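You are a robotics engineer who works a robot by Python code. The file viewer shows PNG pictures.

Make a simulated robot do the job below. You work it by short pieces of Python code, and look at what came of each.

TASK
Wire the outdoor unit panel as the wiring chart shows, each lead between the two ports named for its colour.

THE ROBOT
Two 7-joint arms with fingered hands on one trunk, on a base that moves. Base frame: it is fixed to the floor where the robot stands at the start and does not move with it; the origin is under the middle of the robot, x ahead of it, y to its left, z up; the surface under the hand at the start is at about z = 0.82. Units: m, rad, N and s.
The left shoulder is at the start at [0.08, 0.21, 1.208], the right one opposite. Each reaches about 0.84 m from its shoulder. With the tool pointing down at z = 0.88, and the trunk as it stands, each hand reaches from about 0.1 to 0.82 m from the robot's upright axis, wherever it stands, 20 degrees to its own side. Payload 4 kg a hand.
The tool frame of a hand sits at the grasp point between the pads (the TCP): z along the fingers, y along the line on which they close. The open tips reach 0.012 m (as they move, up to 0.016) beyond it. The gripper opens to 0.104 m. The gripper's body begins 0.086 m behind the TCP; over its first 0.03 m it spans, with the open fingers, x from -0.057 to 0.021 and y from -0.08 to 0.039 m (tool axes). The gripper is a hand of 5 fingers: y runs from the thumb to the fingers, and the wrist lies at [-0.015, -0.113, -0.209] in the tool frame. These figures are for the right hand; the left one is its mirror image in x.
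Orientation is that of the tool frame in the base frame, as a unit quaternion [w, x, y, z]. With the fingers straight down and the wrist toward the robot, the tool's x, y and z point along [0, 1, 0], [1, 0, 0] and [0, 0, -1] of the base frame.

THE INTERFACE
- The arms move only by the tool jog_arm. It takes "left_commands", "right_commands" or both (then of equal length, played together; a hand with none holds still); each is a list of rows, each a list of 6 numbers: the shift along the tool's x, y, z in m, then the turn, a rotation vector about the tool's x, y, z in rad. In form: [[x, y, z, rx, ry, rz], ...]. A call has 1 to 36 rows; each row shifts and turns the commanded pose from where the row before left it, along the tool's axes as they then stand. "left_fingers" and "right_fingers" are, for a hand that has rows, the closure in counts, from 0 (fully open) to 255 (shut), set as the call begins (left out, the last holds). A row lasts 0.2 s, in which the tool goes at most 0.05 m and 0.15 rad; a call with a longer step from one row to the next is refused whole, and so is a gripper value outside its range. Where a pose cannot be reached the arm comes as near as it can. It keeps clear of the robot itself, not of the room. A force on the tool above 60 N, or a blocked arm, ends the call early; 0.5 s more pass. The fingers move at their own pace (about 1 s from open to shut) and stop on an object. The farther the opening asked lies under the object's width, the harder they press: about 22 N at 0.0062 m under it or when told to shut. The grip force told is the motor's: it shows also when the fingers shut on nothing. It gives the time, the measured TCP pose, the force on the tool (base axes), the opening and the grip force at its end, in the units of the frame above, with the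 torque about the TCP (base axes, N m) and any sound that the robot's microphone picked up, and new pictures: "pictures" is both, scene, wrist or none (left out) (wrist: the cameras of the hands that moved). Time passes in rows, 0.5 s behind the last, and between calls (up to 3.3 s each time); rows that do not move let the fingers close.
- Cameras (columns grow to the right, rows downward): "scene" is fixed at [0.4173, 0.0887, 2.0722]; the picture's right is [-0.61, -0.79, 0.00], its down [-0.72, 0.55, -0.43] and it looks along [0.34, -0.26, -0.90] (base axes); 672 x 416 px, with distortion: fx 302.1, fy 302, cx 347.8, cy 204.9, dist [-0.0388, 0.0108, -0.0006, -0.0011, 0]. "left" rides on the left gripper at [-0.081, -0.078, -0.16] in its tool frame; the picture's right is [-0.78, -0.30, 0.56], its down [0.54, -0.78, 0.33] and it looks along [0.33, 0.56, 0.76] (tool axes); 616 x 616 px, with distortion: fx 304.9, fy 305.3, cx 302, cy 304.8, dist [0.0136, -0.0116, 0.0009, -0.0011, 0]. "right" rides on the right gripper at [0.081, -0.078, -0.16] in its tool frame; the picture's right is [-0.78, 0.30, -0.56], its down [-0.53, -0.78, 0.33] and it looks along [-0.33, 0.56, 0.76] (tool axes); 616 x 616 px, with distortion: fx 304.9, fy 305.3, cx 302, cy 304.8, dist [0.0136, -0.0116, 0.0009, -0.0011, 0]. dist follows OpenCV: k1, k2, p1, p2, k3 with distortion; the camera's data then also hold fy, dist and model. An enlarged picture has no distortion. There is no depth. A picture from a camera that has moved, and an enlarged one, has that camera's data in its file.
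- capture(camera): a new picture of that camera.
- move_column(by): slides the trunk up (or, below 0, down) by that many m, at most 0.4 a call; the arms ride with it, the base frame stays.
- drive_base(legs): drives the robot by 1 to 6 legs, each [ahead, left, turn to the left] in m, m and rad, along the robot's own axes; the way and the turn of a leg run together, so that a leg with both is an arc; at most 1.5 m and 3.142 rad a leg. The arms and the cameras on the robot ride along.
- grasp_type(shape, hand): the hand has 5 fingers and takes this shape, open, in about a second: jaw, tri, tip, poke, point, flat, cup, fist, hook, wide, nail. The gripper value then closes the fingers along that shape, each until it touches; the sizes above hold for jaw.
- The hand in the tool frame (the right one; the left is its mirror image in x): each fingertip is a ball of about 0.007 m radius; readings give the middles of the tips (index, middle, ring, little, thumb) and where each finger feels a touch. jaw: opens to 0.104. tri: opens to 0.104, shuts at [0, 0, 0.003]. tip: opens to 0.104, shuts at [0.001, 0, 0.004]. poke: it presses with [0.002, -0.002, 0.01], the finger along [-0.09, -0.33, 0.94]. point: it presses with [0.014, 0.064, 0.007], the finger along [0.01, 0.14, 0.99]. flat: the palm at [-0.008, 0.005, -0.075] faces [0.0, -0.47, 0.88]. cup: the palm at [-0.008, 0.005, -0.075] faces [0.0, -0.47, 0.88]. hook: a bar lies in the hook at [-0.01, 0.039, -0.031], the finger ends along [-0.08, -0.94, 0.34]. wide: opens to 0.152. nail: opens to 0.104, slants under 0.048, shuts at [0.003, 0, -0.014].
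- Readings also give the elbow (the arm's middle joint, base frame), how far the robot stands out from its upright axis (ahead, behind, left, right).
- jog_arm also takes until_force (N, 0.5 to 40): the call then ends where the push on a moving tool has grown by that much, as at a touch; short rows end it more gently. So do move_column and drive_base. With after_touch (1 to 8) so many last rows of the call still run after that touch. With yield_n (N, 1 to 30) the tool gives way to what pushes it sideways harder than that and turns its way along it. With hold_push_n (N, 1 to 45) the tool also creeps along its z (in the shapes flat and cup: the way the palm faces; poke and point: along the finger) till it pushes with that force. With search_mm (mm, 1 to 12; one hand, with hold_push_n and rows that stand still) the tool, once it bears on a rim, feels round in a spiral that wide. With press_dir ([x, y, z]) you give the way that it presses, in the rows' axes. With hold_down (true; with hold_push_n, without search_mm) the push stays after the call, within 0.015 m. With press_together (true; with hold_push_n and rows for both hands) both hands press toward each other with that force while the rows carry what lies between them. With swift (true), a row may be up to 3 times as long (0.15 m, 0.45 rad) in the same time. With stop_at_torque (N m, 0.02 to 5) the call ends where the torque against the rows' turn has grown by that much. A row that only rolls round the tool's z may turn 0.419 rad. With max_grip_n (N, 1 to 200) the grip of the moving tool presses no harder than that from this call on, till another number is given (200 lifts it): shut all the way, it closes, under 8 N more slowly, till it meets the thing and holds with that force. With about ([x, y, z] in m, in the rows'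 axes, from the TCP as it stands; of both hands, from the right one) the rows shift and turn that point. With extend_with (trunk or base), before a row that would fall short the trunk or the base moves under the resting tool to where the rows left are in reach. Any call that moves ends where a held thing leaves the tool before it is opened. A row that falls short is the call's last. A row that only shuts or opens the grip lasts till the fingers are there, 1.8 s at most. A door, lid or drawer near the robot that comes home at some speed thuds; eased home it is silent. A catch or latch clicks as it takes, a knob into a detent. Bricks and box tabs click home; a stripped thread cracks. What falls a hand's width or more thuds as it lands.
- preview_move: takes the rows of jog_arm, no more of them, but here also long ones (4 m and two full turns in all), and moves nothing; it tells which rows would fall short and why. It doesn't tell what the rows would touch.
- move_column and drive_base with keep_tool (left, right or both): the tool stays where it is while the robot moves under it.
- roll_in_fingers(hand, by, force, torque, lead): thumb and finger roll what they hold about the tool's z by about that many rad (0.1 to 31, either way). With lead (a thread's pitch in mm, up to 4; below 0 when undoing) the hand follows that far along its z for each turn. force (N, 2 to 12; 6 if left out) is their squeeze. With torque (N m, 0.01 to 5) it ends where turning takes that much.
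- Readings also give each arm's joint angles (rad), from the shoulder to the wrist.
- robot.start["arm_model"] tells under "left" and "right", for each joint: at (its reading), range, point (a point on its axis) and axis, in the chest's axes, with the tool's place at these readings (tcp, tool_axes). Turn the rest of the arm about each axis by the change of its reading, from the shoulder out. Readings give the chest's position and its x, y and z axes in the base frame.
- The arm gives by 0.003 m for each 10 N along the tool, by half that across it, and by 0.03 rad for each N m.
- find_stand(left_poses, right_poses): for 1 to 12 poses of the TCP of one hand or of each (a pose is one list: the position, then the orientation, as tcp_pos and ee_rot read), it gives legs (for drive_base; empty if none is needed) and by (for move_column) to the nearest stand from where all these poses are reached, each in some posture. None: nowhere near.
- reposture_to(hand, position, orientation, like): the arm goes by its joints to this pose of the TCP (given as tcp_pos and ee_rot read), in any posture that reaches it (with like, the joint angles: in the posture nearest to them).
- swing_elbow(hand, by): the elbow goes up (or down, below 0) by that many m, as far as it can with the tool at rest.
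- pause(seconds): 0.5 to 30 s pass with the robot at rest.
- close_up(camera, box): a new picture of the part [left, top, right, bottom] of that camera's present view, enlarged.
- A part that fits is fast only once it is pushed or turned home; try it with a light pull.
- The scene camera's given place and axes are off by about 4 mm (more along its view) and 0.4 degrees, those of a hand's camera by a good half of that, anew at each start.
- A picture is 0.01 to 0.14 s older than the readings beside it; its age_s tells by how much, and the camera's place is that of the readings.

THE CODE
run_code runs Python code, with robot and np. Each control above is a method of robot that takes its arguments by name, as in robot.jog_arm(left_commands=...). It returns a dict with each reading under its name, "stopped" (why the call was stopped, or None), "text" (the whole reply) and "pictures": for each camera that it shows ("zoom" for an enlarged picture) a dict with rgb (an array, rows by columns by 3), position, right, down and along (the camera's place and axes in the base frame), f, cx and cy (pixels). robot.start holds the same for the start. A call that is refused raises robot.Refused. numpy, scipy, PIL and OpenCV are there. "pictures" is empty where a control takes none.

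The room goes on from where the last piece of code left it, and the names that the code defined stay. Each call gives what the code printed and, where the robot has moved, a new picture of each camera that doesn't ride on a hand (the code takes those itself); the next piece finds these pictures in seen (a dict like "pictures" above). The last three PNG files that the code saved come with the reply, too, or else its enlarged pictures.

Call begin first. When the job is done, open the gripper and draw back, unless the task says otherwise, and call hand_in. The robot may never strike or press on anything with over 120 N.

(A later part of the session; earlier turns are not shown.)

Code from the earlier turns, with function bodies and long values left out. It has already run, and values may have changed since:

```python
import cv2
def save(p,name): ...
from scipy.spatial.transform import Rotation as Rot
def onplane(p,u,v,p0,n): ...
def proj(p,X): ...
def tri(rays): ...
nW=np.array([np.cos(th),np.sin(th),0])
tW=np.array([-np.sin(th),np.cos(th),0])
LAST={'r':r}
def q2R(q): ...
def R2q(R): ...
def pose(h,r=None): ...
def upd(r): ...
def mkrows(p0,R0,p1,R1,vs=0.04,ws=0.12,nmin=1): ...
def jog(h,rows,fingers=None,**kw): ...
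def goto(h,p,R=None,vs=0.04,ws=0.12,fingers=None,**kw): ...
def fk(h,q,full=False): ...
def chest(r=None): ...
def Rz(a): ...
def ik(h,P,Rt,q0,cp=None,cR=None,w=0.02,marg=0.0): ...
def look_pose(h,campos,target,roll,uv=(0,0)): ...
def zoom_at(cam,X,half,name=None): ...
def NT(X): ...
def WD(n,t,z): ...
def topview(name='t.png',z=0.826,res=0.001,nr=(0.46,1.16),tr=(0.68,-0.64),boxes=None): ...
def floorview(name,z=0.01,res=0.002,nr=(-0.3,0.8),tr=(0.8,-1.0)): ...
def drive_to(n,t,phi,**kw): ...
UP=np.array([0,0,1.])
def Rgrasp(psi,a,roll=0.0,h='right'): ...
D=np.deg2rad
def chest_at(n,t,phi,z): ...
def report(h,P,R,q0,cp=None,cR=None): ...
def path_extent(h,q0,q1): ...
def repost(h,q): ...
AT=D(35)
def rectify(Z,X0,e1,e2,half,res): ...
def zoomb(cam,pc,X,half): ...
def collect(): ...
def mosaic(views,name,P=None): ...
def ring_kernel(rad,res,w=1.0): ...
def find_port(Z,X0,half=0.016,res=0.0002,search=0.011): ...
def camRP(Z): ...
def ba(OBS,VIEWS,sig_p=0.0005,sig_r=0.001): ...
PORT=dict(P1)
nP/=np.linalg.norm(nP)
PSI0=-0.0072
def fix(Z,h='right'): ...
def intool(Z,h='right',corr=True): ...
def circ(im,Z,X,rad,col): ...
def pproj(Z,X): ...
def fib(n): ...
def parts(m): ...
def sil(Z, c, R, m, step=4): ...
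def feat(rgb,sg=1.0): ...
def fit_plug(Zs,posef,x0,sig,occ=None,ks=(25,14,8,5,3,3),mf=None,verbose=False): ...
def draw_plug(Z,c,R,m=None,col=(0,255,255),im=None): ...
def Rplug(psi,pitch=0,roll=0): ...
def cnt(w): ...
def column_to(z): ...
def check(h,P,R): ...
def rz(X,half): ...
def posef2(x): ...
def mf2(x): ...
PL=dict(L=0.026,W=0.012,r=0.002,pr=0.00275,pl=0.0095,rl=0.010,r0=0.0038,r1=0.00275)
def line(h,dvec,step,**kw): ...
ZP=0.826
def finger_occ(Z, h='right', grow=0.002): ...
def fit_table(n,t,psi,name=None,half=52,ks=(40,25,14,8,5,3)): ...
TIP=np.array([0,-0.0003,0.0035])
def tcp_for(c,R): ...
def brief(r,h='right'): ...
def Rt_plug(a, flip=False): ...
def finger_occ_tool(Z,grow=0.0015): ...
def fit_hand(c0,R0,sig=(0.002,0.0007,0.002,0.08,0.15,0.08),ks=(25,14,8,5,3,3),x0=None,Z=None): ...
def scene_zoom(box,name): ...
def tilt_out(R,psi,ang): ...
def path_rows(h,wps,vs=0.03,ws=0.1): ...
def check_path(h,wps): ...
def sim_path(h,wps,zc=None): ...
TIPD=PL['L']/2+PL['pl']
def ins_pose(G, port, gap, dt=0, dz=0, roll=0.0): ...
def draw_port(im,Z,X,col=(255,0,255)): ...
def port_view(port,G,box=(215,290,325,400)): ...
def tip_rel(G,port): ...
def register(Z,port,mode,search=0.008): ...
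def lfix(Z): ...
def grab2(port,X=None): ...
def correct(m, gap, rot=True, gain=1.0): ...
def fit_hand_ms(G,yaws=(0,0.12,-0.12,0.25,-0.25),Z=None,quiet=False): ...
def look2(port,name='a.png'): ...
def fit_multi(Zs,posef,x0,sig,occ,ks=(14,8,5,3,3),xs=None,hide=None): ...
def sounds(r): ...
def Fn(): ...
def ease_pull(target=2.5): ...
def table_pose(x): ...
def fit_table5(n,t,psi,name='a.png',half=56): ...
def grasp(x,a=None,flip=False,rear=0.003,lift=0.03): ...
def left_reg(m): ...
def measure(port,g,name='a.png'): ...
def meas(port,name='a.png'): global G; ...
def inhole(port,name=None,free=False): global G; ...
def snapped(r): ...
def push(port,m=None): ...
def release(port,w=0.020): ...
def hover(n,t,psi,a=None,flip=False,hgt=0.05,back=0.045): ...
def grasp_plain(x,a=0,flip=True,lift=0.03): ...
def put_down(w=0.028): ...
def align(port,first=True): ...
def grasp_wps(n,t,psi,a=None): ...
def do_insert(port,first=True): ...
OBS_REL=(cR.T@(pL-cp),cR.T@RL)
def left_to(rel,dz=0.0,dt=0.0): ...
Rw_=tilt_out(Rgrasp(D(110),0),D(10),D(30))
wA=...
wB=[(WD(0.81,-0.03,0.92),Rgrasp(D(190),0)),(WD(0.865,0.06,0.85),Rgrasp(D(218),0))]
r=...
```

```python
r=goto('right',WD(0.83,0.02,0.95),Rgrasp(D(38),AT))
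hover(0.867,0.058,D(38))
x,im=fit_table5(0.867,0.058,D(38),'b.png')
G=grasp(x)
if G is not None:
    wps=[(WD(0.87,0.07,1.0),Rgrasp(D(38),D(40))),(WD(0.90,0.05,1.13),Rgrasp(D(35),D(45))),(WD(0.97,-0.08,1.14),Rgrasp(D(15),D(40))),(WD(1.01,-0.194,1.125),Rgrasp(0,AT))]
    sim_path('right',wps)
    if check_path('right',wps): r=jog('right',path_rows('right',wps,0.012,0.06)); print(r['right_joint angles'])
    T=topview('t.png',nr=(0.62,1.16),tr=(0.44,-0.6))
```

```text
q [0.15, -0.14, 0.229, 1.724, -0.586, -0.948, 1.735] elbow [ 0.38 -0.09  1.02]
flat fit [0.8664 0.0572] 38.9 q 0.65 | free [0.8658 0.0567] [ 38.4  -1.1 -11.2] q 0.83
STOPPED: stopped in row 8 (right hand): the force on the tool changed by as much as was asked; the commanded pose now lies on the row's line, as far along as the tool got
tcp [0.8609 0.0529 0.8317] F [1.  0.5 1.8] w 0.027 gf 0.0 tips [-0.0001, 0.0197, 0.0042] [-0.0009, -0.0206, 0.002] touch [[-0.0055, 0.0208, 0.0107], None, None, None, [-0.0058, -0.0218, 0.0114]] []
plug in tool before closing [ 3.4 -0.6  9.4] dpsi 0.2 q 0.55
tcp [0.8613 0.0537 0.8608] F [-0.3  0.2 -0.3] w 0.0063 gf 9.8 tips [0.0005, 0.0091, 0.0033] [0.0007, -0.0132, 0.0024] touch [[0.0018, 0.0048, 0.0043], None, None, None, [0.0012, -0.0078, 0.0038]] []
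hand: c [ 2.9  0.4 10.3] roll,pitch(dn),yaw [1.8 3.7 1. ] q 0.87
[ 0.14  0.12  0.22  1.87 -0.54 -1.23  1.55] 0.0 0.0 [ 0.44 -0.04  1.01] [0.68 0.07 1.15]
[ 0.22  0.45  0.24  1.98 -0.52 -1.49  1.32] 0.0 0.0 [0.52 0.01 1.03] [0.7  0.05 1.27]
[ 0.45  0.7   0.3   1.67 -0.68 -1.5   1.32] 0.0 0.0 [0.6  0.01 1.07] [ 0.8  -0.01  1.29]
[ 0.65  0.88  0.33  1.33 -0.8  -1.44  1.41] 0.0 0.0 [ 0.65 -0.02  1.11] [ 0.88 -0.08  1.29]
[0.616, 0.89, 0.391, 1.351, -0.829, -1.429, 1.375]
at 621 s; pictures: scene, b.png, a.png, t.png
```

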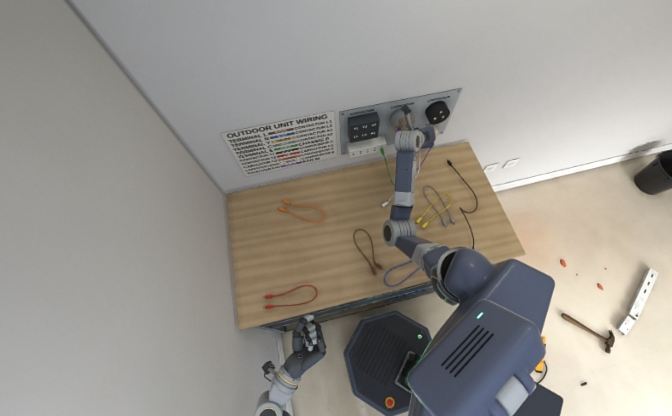

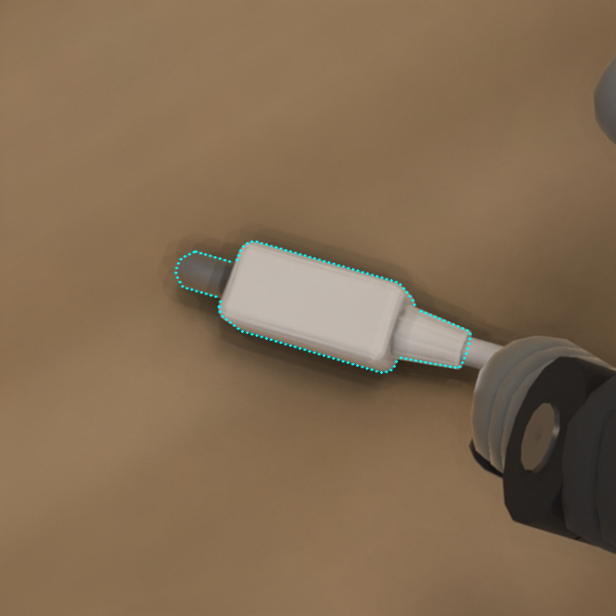

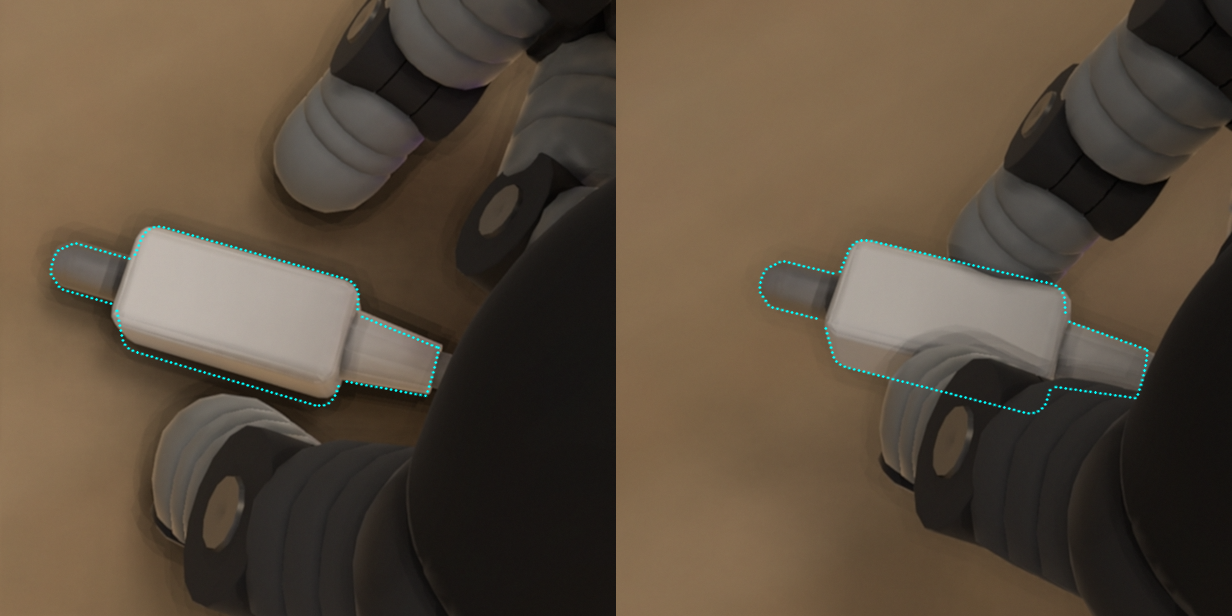

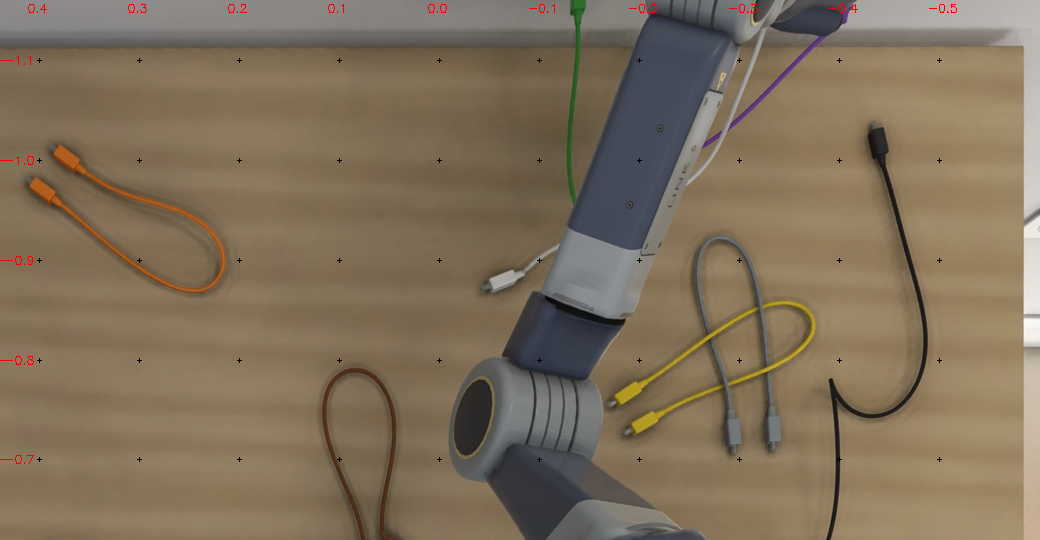

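```python
r=upd(robot.move_column(by=-0.07,keep_tool='right'))
left_to(OBS_REL)
m=align('C2'); print(m is not None)
```

```text
left at [0.805 0.31  1.111] elbow [0.32 0.41 1.07] [-0.133, 1.023, -0.911, 0.616, -0.504, 1.031, -1.026]
C2 tip n,t,z [-18.8   3.    3.8] yaw,pitch [1.6 7.7] q 0.80 ringR 0.80/0.6 ringL 0.83/2.1 c_tool [ 4.2 -1.6  6.8]
C2 tip n,t,z [-7.6 -1.   1.6] yaw,pitch [-1.8  0.5] q 0.82 ringR 0.68/0.6 ringL 0.81/0.1 c_tool [ 4.7 -1.9  6.2]
C2 tip n,t,z [-5.1  0.5 -0.3] yaw,pitch [-0.2  0.2] q 0.82 ringR 0.66/0.7 ringL 0.82/0.0 c_tool [ 4.8 -2.   5.9]
True
at 634 s; pictures: scene, a.png
```

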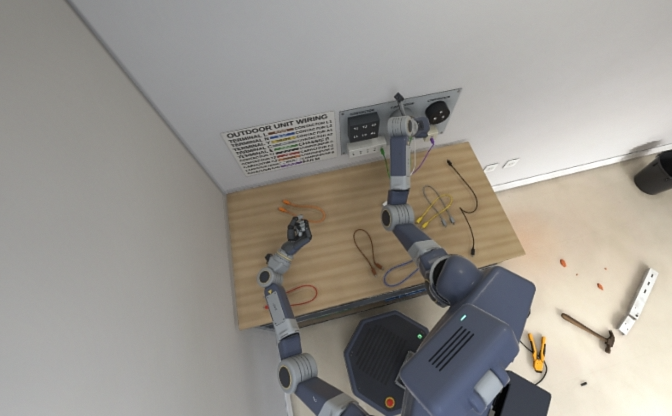

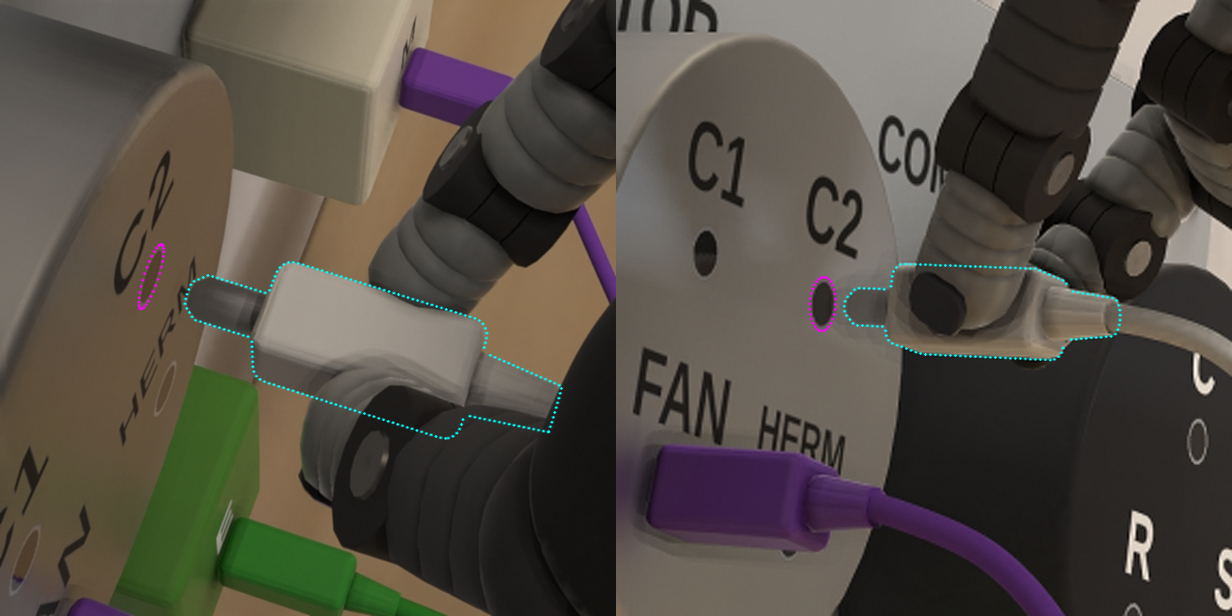

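```python
INSERTED=['E','tE','M','FAN']; REGL={'HERM':'C1'}; CUR=[None]
_finger_occ=finger_occ
def plug_occ(Z,port):
    m=np.zeros(Z['rgb'].shape[:2],np.uint8)
    for k in INSERTED:
        if PORT[k]@tW>PORT[port]@tW+0.01:
            c=PORT[k]-nP*0.013
            for pts in parts(PL)[::2]:
                uv,z=pproj(Z,c+pts@Rplug(PSI0).T)
                if z.min()>0.02: cv2.fillConvexPoly(m,cv2.convexHull(uv.astype(np.int32)),1)
    return cv2.dilate(m,np.ones((15,15),np.uint8))>0
def left_occ(ZL,port): return finger_occ(ZL,grow=0.0015)|plug_occ(ZL,port)
def measure(port,g,name='a.png'):
    ZR,ZL=grab2(port)
    ZR,sR,eR=register(ZR,port,'shift',0.006); ZL0=ZL; ZL,sL,eL=register(ZL,REGL.get(port,port),'rot',0.006)
    Ztool=intool(ZR); Rc=camRP(ZR)[0]@camRP(Ztool)[0].T; pcam=ZR['position']-Rc@Ztool['position']
    c0=pcam+Rc@g[0]; R0=Rc@g[1]
    los=(c0-ZR['position']); los/=np.linalg.norm(los)
    pf=lambda x,v:(c0+R0@x[:3],R0@Rot.from_rotvec(x[3:6]).as_matrix())
    occ=[finger_occ_tool(Ztool),left_occ(ZL,port)]
    best=None
    for s in (0,-0.002,0.002):
        xs=np.r_[R0.T@los*s,0,0,0]
        x,qq=fit_multi([ZR,ZL],pf,np.zeros(6),(0.003,0.003,0.003,0.06,0.12,0.12),occ,ks=(16,10,6,4,3),xs=xs)
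        if best is None or qq>best[1]: best=(x,qq)
        if qq>0.8: break
    x,qq=best
    c,Rp=pf(x,0); d=c+Rp[:,0]*TIPD-PORT[port]; ax=Rp[:,0]
    tip=np.array([d@nP,d@tW,d[2]]); ang=np.array([np.arctan2(ax@tW,ax@nP)-PSI0,np.arcsin(ax[2])])
    ims=[draw_plug(Z,c,Rp,im=draw_port(draw_port(Z['rgb'].copy(),Z,PORT[port]),Z,PORT[REGL.get(port,port)])) for Z in (ZR,ZL)]
    im=np.hstack([ims[0],np.rot90(ims[1],2)])
    if name: save(im,name)
    Gn=(Rc.T@(c-pcam),Rc.T@Rp)
    print(port,'tip n,t,z',(tip*1000).round(1),'yaw,pitch',np.rad2deg(ang).round(1),'q %.2f ringR %.2f/%.1f ringL %.2f/%.1f'%(qq,sR,eR*1000,sL,eL*1000),'c_tool',(Gn[0]*1000).round(1))
    return dict(tip=tip,ang=ang,G=Gn,q=qq,c=c,R=Rp,im=im,sR=sR,sL=sL,ZL=ZL,ZL0=ZL0,ZR=ZR,eR=eR,eL=eL)
def inhole(port,name=None):
    global G
    ZR,ZL=grab2(port); face=PORT[port]
    Ztool=intool(ZR); Rc=camRP(ZR)[0]@camRP(Ztool)[0].T; pcam=ZR['position']-Rc@Ztool['position']
    c0=pcam+Rc@G[0]; R0=Rc@G[1]
    los=(face-ZL['position']); los/=np.linalg.norm(los); e1=np.cross(los,UP); e1/=np.linalg.norm(e1); e2=np.cross(los,e1)
    losR=c0-ZR['position']; losR/=np.linalg.norm(losR); f1=np.cross(losR,nP); f1/=np.linalg.norm(f1); f2=np.cross(losR,f1)
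    def pf(x,v):
        Rp=Rplug(PSI0+x[0],x[1],x[2]); c=c0+x[3]*f1+x[4]*f2
        return (c if v==0 else c+x[5]*e1+x[6]*e2),Rp
    ax=R0[:,0]; roll=np.arcsin(R0[2,1]); yaw=np.arctan2(ax@tW,ax@nP)-PSI0; pit=np.arcsin(ax[2])
    occ=[finger_occ_tool(Ztool),left_occ(ZL,port)]; best=None
    for dy,db in ((0,0),(0.1,0),(-0.1,0),(0,0.002),(0.22,0),(-0.22,0)):
        x0=np.array([yaw,pit,roll,0,0,0,0]); xs=x0.copy(); xs[0]+=dy; xs[3]=-db*nP@f1; xs[4]=-db*nP@f2
        x,q2=fit_multi([ZR,ZL],pf,x0,(0.15,0.06,0.03,0.002,0.002,0.0015,0.0015),occ,xs=xs,hide=face,ks=(18,10,6,4,3))
        if best is None or q2>best[1]: best=(x,q2)
        if q2>0.7: break
    x,q2=best; c,Rp=pf(x,0); d=c+Rp[:,0]*TIPD-face
    im=np.hstack([draw_plug(ZR,*pf(x,0)),np.rot90(draw_plug(ZL,*pf(x,1)),2)])
    if name: save(im,name)
    if q2>0.6: G=(Rc.T@(c-pcam),Rc.T@Rp)
    r=LAST['r']
    print(' depth %.1f lat %.1f %.1f yaw,pitch,roll'%(d@nP*1000,d@tW*1000,d[2]*1000),np.rad2deg(x[:3]).round(1),'q %.2f'%q2,'F',NT(r['right_wrist_force']).round(1),'gf',r['right_gripper_force'],sounds(r))
    return dict(ang=x[:2],depth=d@nP,im=im,q=q2,lat=np.array([d@tW,d[2]]))
r=line('right',PORT['HERM']-PORT['C2']-m['tip'][1]*tW-m['tip'][2]*UP,0.004,until_force=4); upd(robot.pause(seconds=1))
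m=measure('HERM',G)
```

```text
HERM tip n,t,z [-4.2 -0.1 -0.3] yaw,pitch [-0.1 -0.4] q 0.81 ringR 0.45/2.1 ringL 0.55/0.2 c_tool [ 4.8 -1.9  6.2]
at 638 s; pictures: scene, a.png
```

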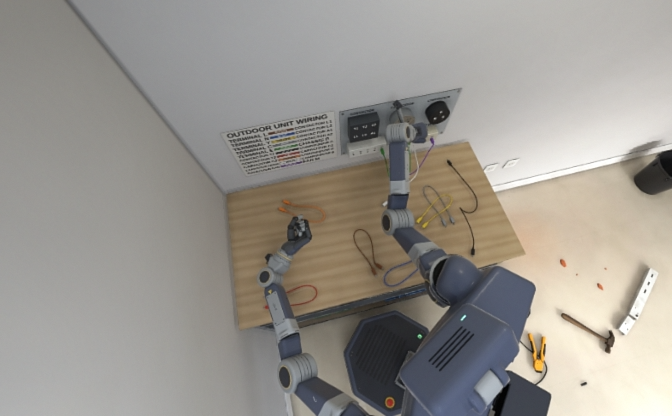

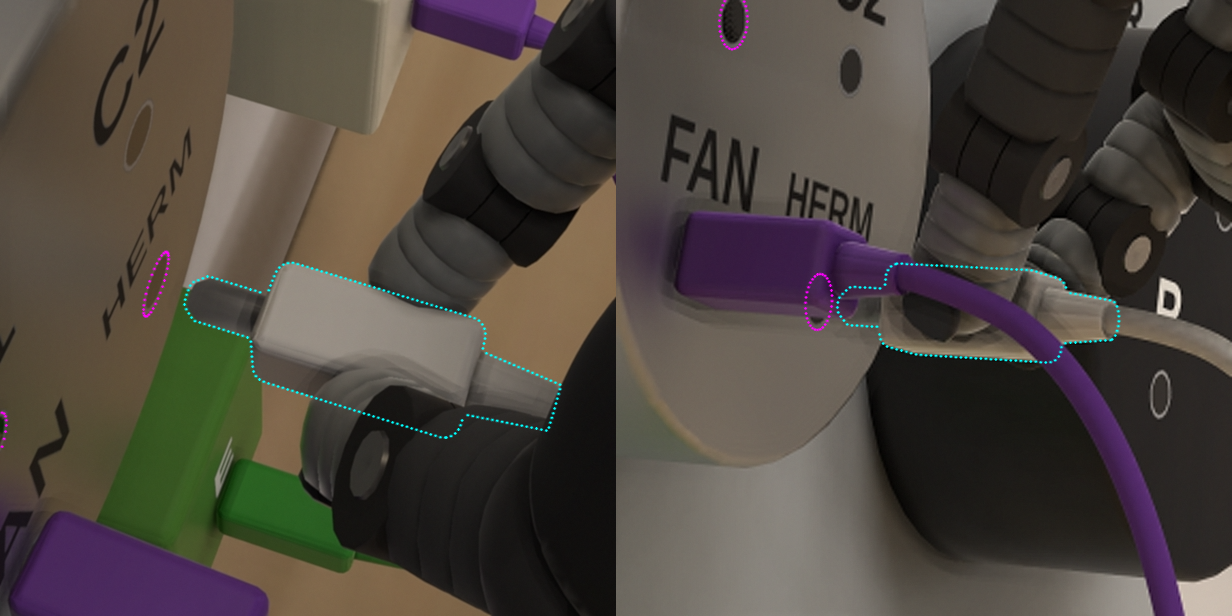

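```python
G=m['G']; left_reg(m)
ok=push('HERM',m); print(ok)
if ok:
    release('HERM'); INSERTED.append('HERM')
    r=goto('right',WD(0.95,-0.22,1.18),Rgrasp(D(20),D(45)))
    r=goto('right',WD(0.88,-0.36,1.14),Rgrasp(D(70),D(45))); print(r['right_joint angles'])
    T=topview('t.png',nr=(0.62,1.16),tr=(0.44,-0.6))
    save(np.rot90(robot.close_up(camera='left',box=[180,0,420,240])['pictures']['zoom']['rgb'],2).copy(),'c.png')
```

```text
depth 0.2 lat 0.5 -0.3 yaw,pitch,roll [ 1.6 -1.7 -2.9] q 0.89 F [-2.  -0.3 -1.1] gf 9.7 []
 depth 2.5 lat 0.8 0.7 yaw,pitch,roll [ 2.9 -2.3 -2.8] q 0.95 F [-3.5 -0.2 -0.2] gf 21.6 []
 depth 2.9 lat 1.6 2.0 yaw,pitch,roll [ 2.6 -0.6 -2. ] q 0.83 F [-4.8  0.6  0.8] gf 21.6 []
 depth 4.2 lat 1.6 2.2 yaw,pitch,roll [ 4.8  1.6 -2.1] q 0.74 F [-8.5 -1.6  0.6] gf 21.9 []
 depth 4.2 lat 1.8 2.5 yaw,pitch,roll [ 4.2  1.8 -2.1] q 0.76 F [-9.2 -1.2  0.7] gf 21.9 []
 depth 5.7 lat 1.9 4.3 yaw,pitch,roll [ 3.7  1.6 -2.2] q 0.72 F [-12.8  -0.8   1. ] gf 21.7 []
halt
False
at 647 s; pictures: scene, a.png
```

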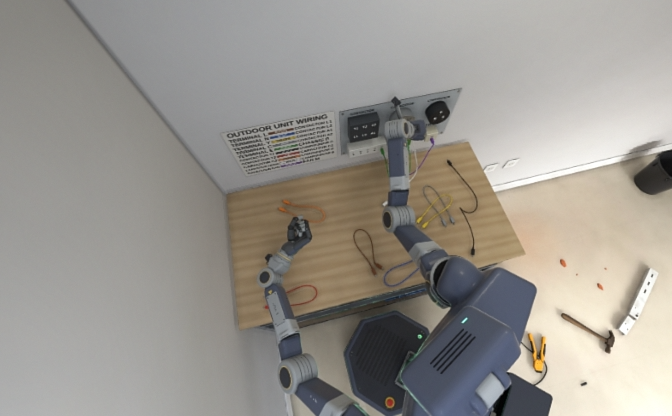

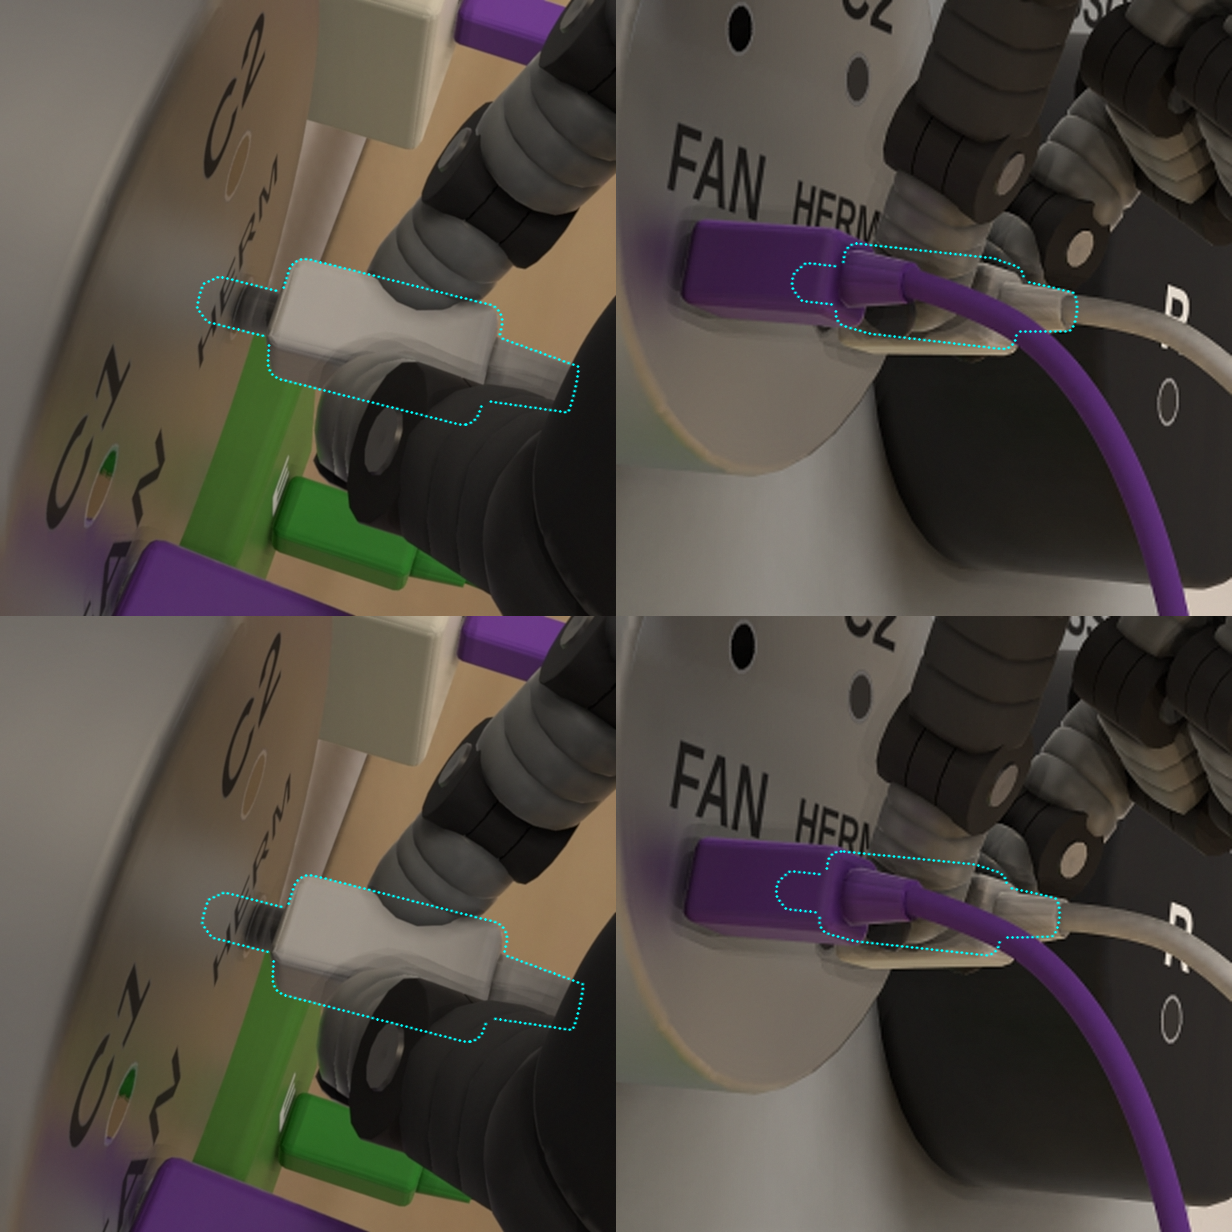

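```python
def finish_home(port):
    for j in range(4):
        F=Fn()
        if -F[0]>9: break
        line('right',nP*np.clip((11+F[0])*0.0005,0.001,0.003),0.0006,until_force=8)
    print(' home F',F.round(1))
r=line('right',-UP*0.0012+nP*0.0005,0.0006); print(NT(r['right_wrist_force']).round(1),sounds(r)); ok=snapped(r)
for i in range(3):
    if ok: break
    r=line('right',nP*0.0015,0.0005,until_force=6); print(NT(r['right_wrist_force']).round(1),sounds(r)); ok=snapped(r)
    if -NT(r['right_wrist_force'])[0]>19: break
if ok: finish_home('HERM')
im=look2('HERM')
```

```text
[-10.1  -1.8   0.6] ['heard: snap']
 home F [-9.   0.   0.5]
at 648 s; pictures: scene, a.png
```

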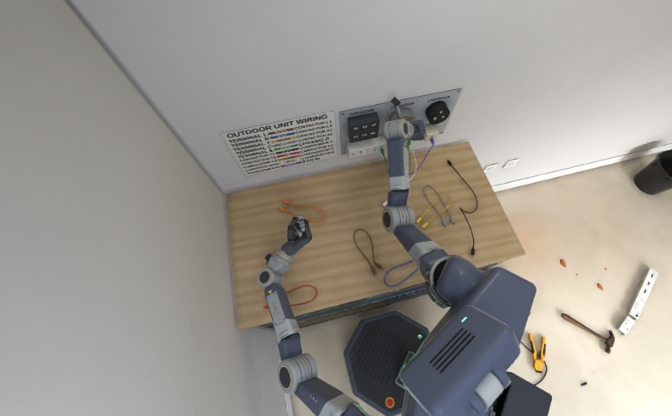

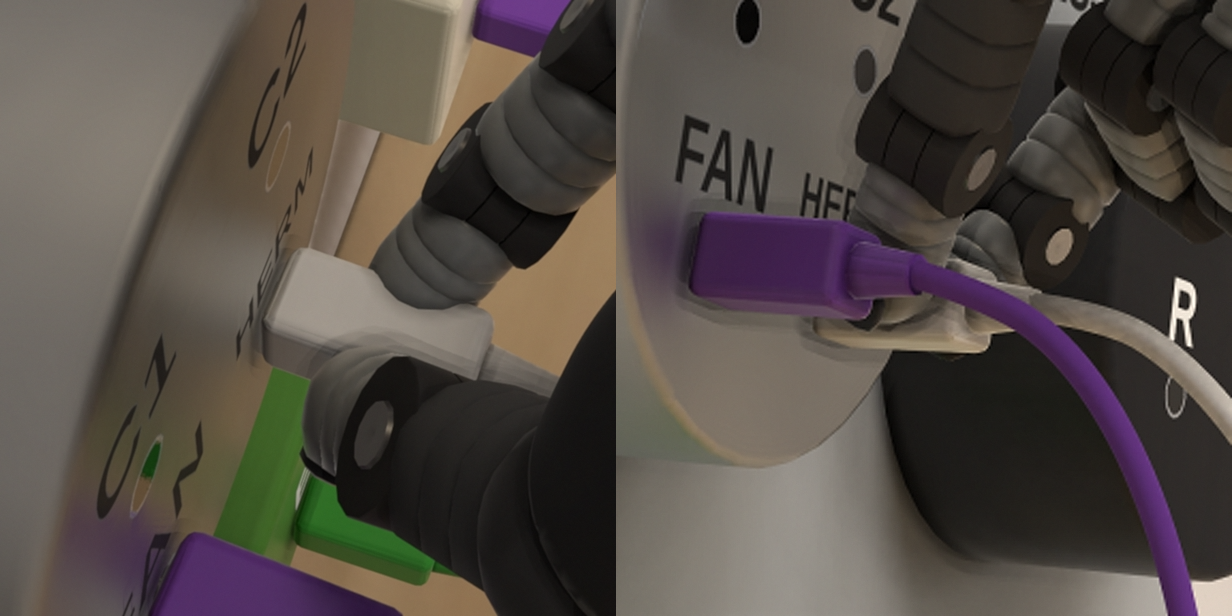

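```python
release('HERM'); INSERTED.append('HERM')
r=goto('right',WD(0.95,-0.22,1.18),Rgrasp(D(20),D(45)))
r=goto('right',WD(0.88,-0.36,1.14),Rgrasp(D(70),D(45))); print(r['right_joint angles'])
T=topview('t.png',nr=(0.62,1.16),tr=(0.44,-0.6))
def leftwide(name='c.png'):
    save(np.rot90(robot.close_up(camera='left',box=[170,0,440,270])['pictures']['zoom']['rgb'],2).copy(),name)
leftwide()
```

```text
pull F [ 2.7 -2.1 -0.5] steps 3 tcp [ 1.0697 -0.1937  1.0826]
tcp [ 1.0702 -0.1928  1.0819] F [0.1 1.3 0.6] w 0.0202 gf 0.0 tips [-0.0002, 0.0169, 0.0038] [0.0011, -0.0185, 0.0031] touch None []
pulled back mm 3.4 []
[1.445, 1.255, 0.717, 0.998, 0.304, -1.934, -0.227]
at 661 s; pictures: scene, a.png, t.png, c.png
```

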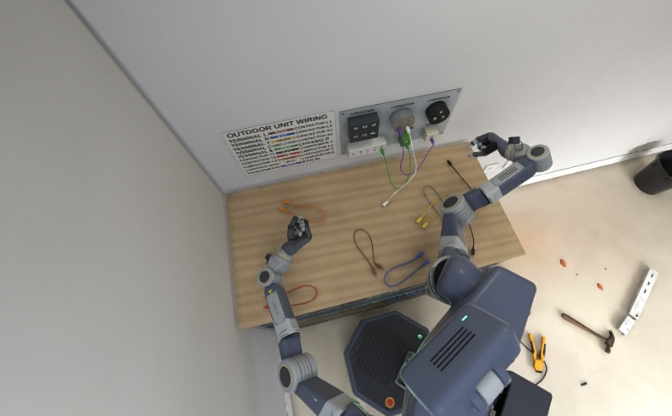

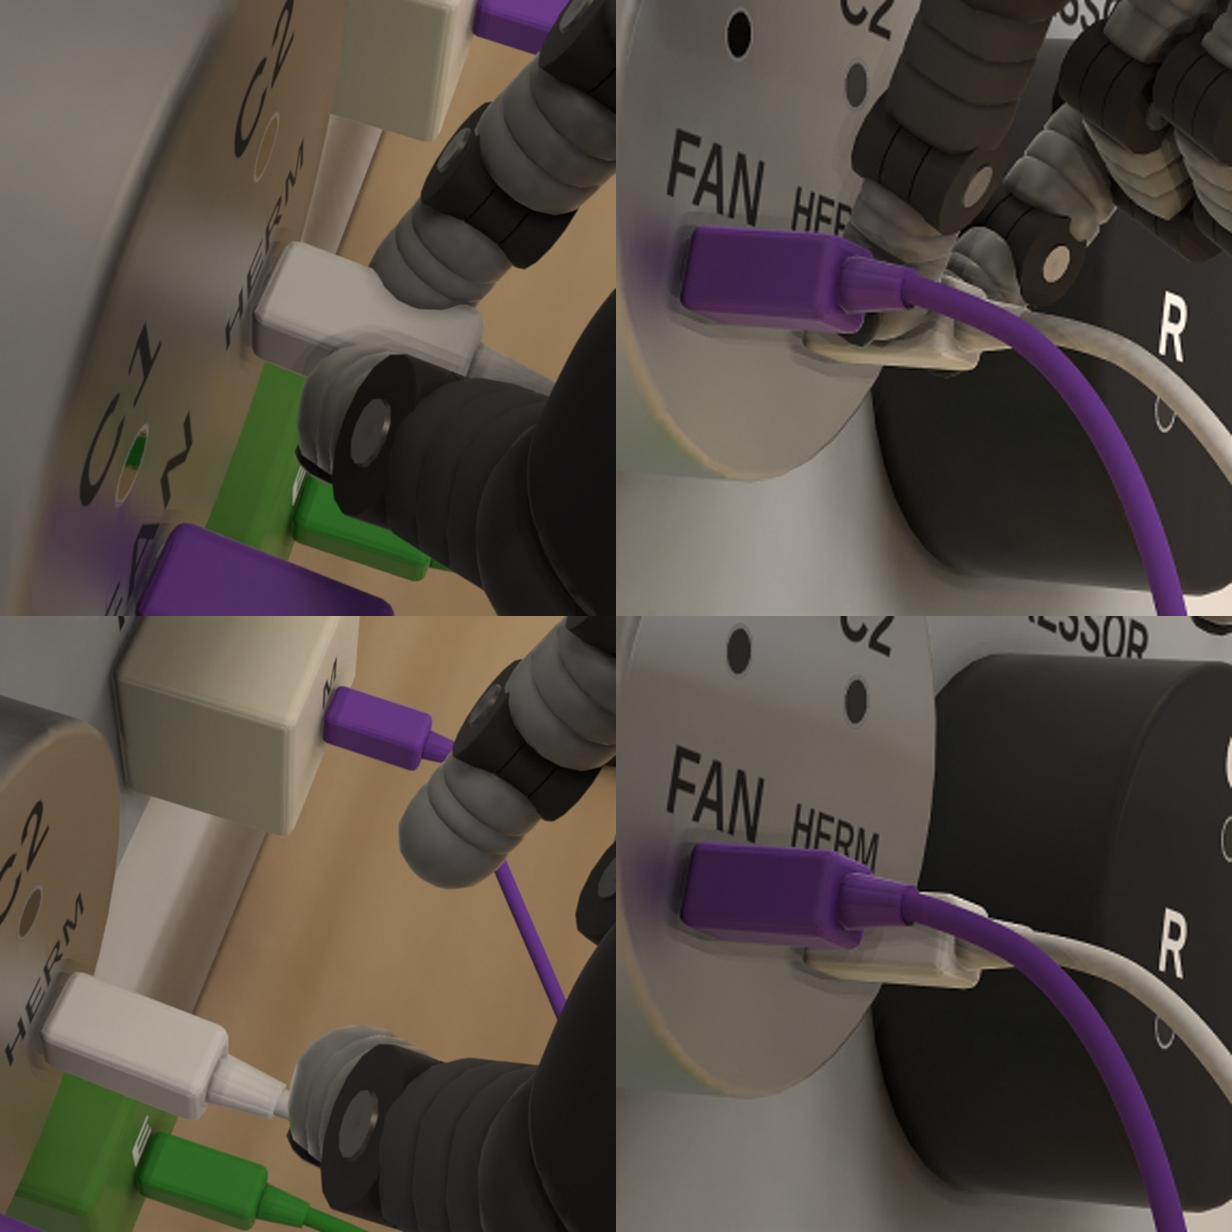

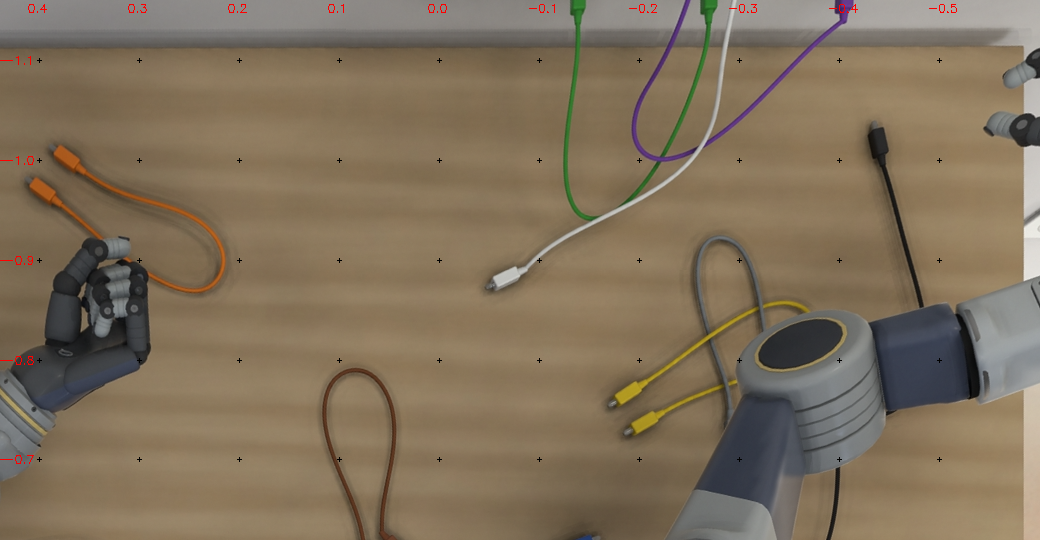

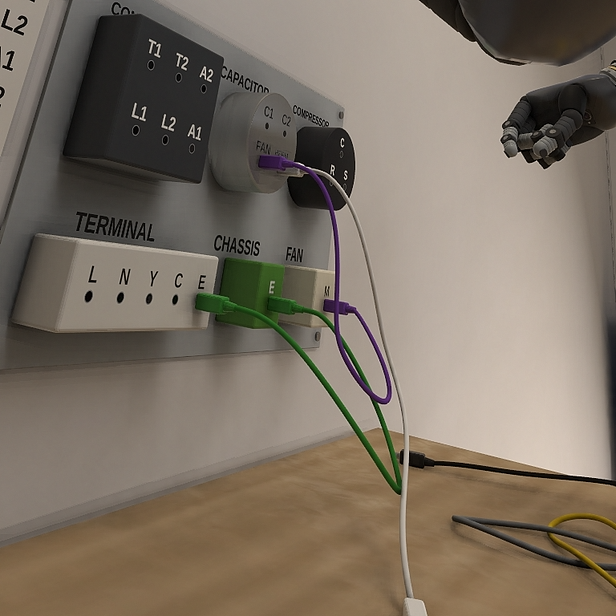

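```python
AT=D(29)
r=goto('right',WD(0.82,-0.2,1.08),Rgrasp(D(95),D(40)))
r=upd(robot.move_column(by=0.05,keep_tool='right'))
r=goto('right',WD(0.85,-0.04,0.98),Rgrasp(D(115),AT))
hover(0.885,-0.063,D(117),hgt=0.065,back=0.035)
x,im=fit_table5(0.885,-0.063,D(117),'b.png')
leftwide()
```

```text
q [1.347, 0.649, -0.227, 0.97, 0.932, -1.482, -0.689] elbow [ 0.57 -0.15  1.04]
flat fit [ 0.8849 -0.0606] 115.3 q 0.88 | free [ 0.8848 -0.0606] [114.9  -1.    1.8] q 0.82
at 668 s; pictures: scene, b.png, c.png
```

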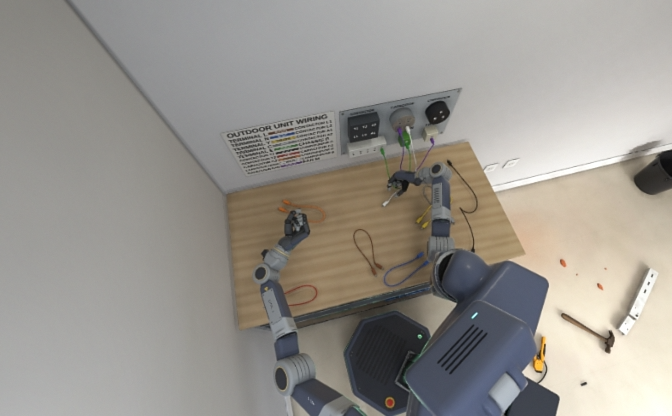

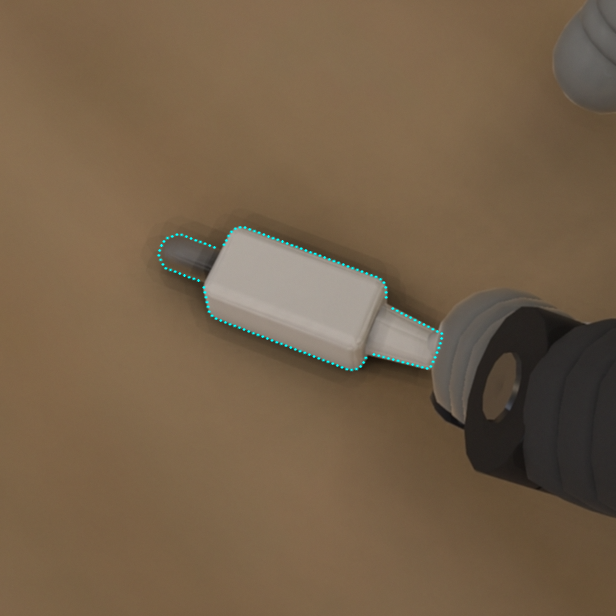

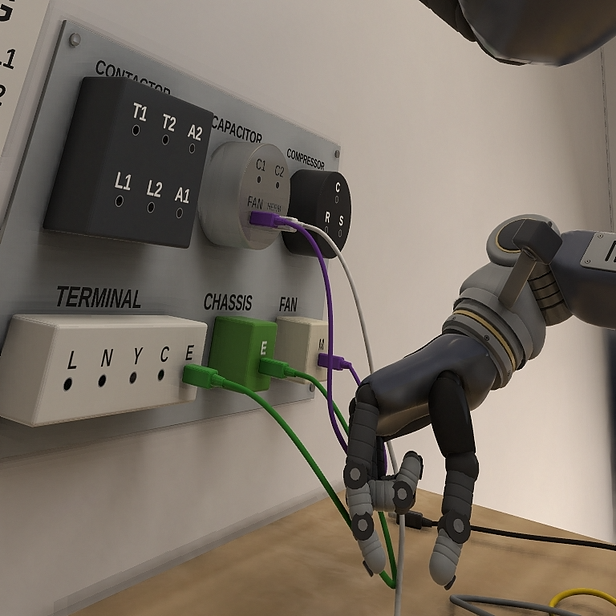

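```python
def grasp(x,a=None,flip=False,rear=0.003,lift=0.03):
    a=AT if a is None else a
    x=np.array(x[:3],float)
    for it in range(3):
        psi=x[2]; Rg=Rgrasp(psi+(np.pi if flip else 0),a); d=np.cos(psi)*nW+np.sin(psi)*tW
        c=WD(x[0],x[1],0)-d*rear
        if it==0: goto('right',tcp_for(c+[0,0,0.856],Rg),Rg,vs=0.012)
        r=goto('right',tcp_for(c+[0,0,0.834],Rg),Rg,vs=0.005,ws=0.04)
        r=line('right',[0,0,-0.011],0.001,until_force=2.5); brief(r)
        Z1=rz(pose('right')[0],56); occ=finger_occ(Z1); best=None
        pf=lambda y:(WD(y[0],y[1],ZP),Rplug(y[2]))
        for s,dp in ((0,0),(-0.004,0),(-0.008,0),(0,0.15),(0,-0.15),(-0.012,0)):
            y,qq=fit_plug([Z1],pf,x+np.array([s*np.cos(psi),s*np.sin(psi),dp]),[0.004,0.004,0.2],occ=[occ],ks=(20,12,8,5,3))
            if best is None or qq>best[1]: best=(y,qq)
            if qq>0.7: break
        y,qq=best
        p,R=pose('right'); cn=R.T@(pf(y)[0]-p); al=(R@(cn-TIP))@d
        print('before closing: ahead of pinch %.1f side %.1f dpsi %.1f q %.2f'%(al*1000,cn[1]*1000,np.rad2deg(y[2]-psi),qq))
        im1=draw_plug(Z1,*pf(y))
        if p[2]>0.8355 or qq<0.4: print('stopped high or lost'); save(im1,'a.png'); return None
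        if 0.0<al<0.0065 and abs(cn[1])<0.004 and abs(y[2]-psi)<D(5): break
        x=y; line('right',[0,0,0.004],0.002)
    else: save(im1,'a.png'); print('not centred'); return None
    r=jog('right',[[0]*6]*6,fingers=255)
    r=line('right',[0,0,lift],0.008); r=upd(robot.pause(seconds=0.6)); brief(r)
    cn[1]=0.001; cn[2]+=0.001; Rn=Rt_plug(a,flip)
    g,im2,qq=fit_hand_ms((cn,Rn))
    save(np.hstack([im1,im2]),'a.png')
    return g
G=grasp(x)
if G is not None:
    leftwide('b.png')
    wps=[(WD(0.84,-0.08,0.93),Rgrasp(D(105),AT)),(WD(0.83,-0.17,1.02),Rgrasp(D(70),D(35))),(WD(0.90,-0.30,1.08),Rgrasp(D(25),D(35))),(WD(1.02,-0.35,1.09),Rgrasp(0,AT))]
    sim_path('right',wps)
    if check_path('right',wps): r=jog('right',path_rows('right',wps,0.012,0.06)); brief(r); print(r['right_joint angles'])
    leftwide('c.png')
```

```text
STOPPED: stopped in row 8 (right hand): the force on the tool changed by as much as was asked; the commanded pose now lies on the row's line, as far along as the tool got
tcp [ 0.8875 -0.0656  0.8324] F [-1.4 -0.3  0.9] w 0.0256 gf 0.1 tips [0.0002, 0.0197, 0.0035] [0.0008, -0.0215, 0.0026] touch [None, None, None, None, [-0.0052, -0.023, 0.0123]] []
before closing: ahead of pinch 3.8 side -0.7 dpsi 0.0 q 0.79
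tcp [ 0.8885 -0.0643  0.8631] F [0.6 0.4 0.3] w 0.0062 gf 9.9 tips [0.0015, 0.0105, 0.0037] [0.0001, -0.011, 0.0034] touch [[0.0012, 0.0068, 0.0043], None, None, None, [0.0, -0.0057, 0.0027]] []
hand: c [2.  0.8 6.7] roll,pitch(dn),yaw [4.1 3.7 1.8] q 0.79
[ 1.39  0.36 -0.17  1.51  0.81 -1.55 -0.4 ] 0.0 0.0 [ 0.5  -0.11  1.  ] [ 0.76 -0.22  1.11]
[ 1.49  0.33 -0.02  1.83  0.69 -1.58  0.1 ] 0.0 0.0 [ 0.49 -0.11  1.  ] [ 0.68 -0.26  1.18]
[ 1.37  0.58  0.    1.72  0.08 -1.44  0.78] 0.0 0.0 [ 0.56 -0.14  1.03] [ 0.73 -0.25  1.24]
[ 1.22  1.03 -0.13  1.   -0.36 -1.38  1.37] 0.0 0.0 [ 0.66 -0.16  1.12] [ 0.91 -0.24  1.27]
tcp [ 1.0201 -0.3509  1.0886] F [ 0.2 -0.1 -0.2] w 0.0062 gf 10.3 tips [0.0015, 0.0105, 0.0037] [0.0001, -0.011, 0.0034] touch [[0.0001, 0.0078, 0.0037], None, None, None, [0.0002, -0.0058, 0.0023]] []
[1.211, 1.021, -0.091, 1.014, -0.375, -1.375, 1.344]
at 686 s; pictures: scene, a.png, b.png, c.png
```

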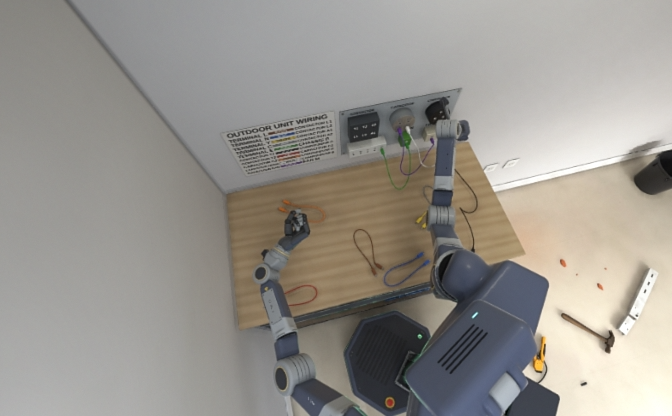

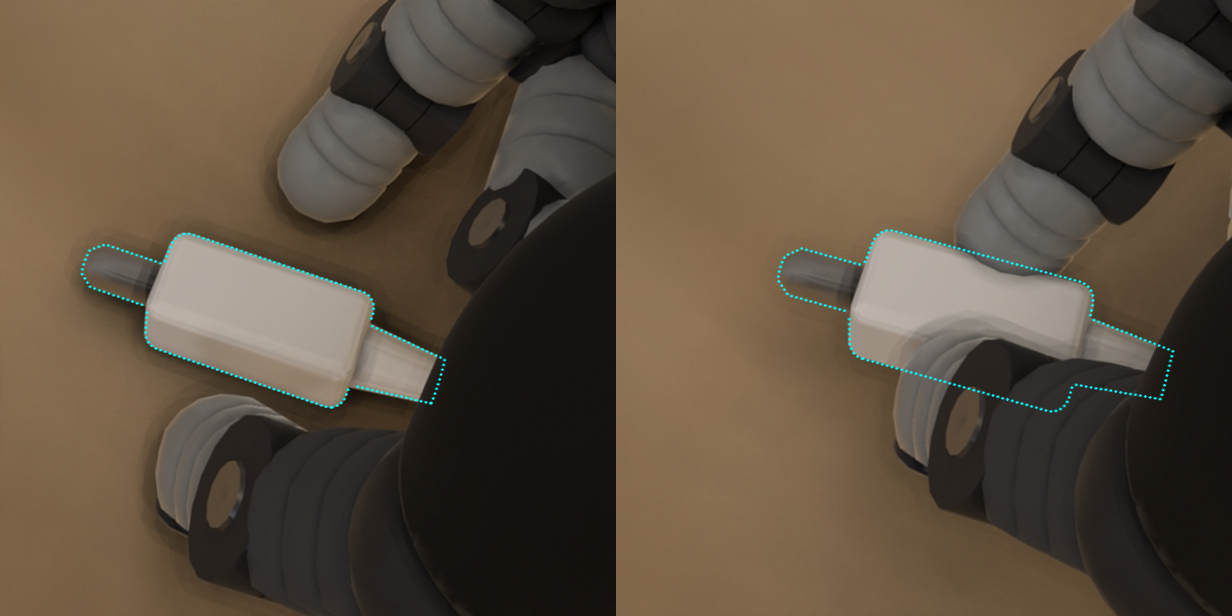

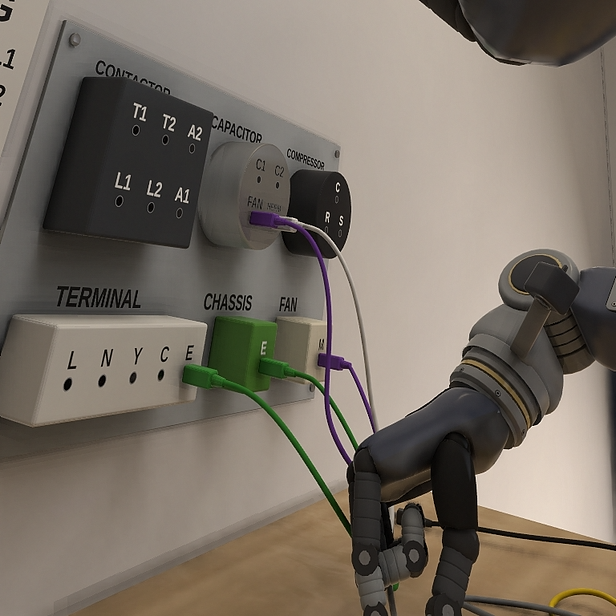

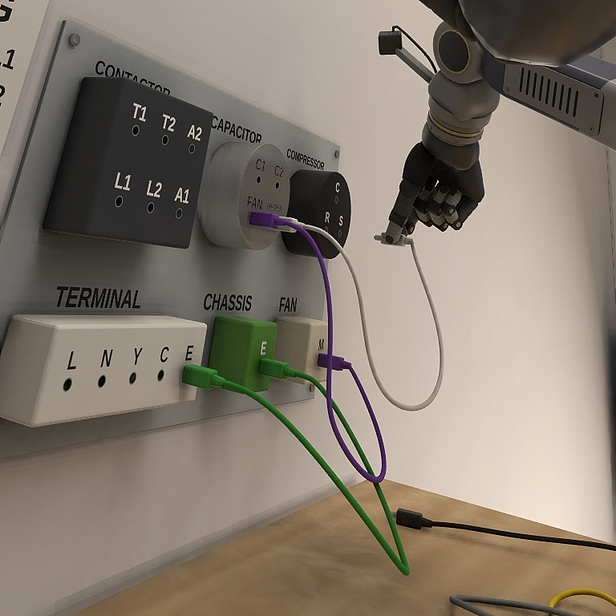

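```python
left_to(OBS_REL,dz=0.07)
m=align('cS'); print(m is not None)
```

```text
left at [0.808 0.312 1.23 ] elbow [0.32 0.43 1.14] [-0.066, 1.108, -0.949, 0.771, -0.531, 0.93, -0.852]
cS tip n,t,z [-18.8   1.   -1. ] yaw,pitch [1.4 3.4] q 0.83 ringR 0.69/1.5 ringL 0.70/2.8 c_tool [1.6 1.3 7.5]
cS tip n,t,z [-7.9  0.1  0.3] yaw,pitch [ 0.3 -0.1] q 0.84 ringR 0.44/1.1 ringL 0.66/0.1 c_tool [1.8 1.1 7.1]
cS tip n,t,z [-4.3 -0.4  0.5] yaw,pitch [-0.4  0.2] q 0.81 ringR 0.31/1.4 ringL 0.64/0.1 c_tool [1.8 1.  6.9]
True
at 693 s; pictures: scene, a.png
```

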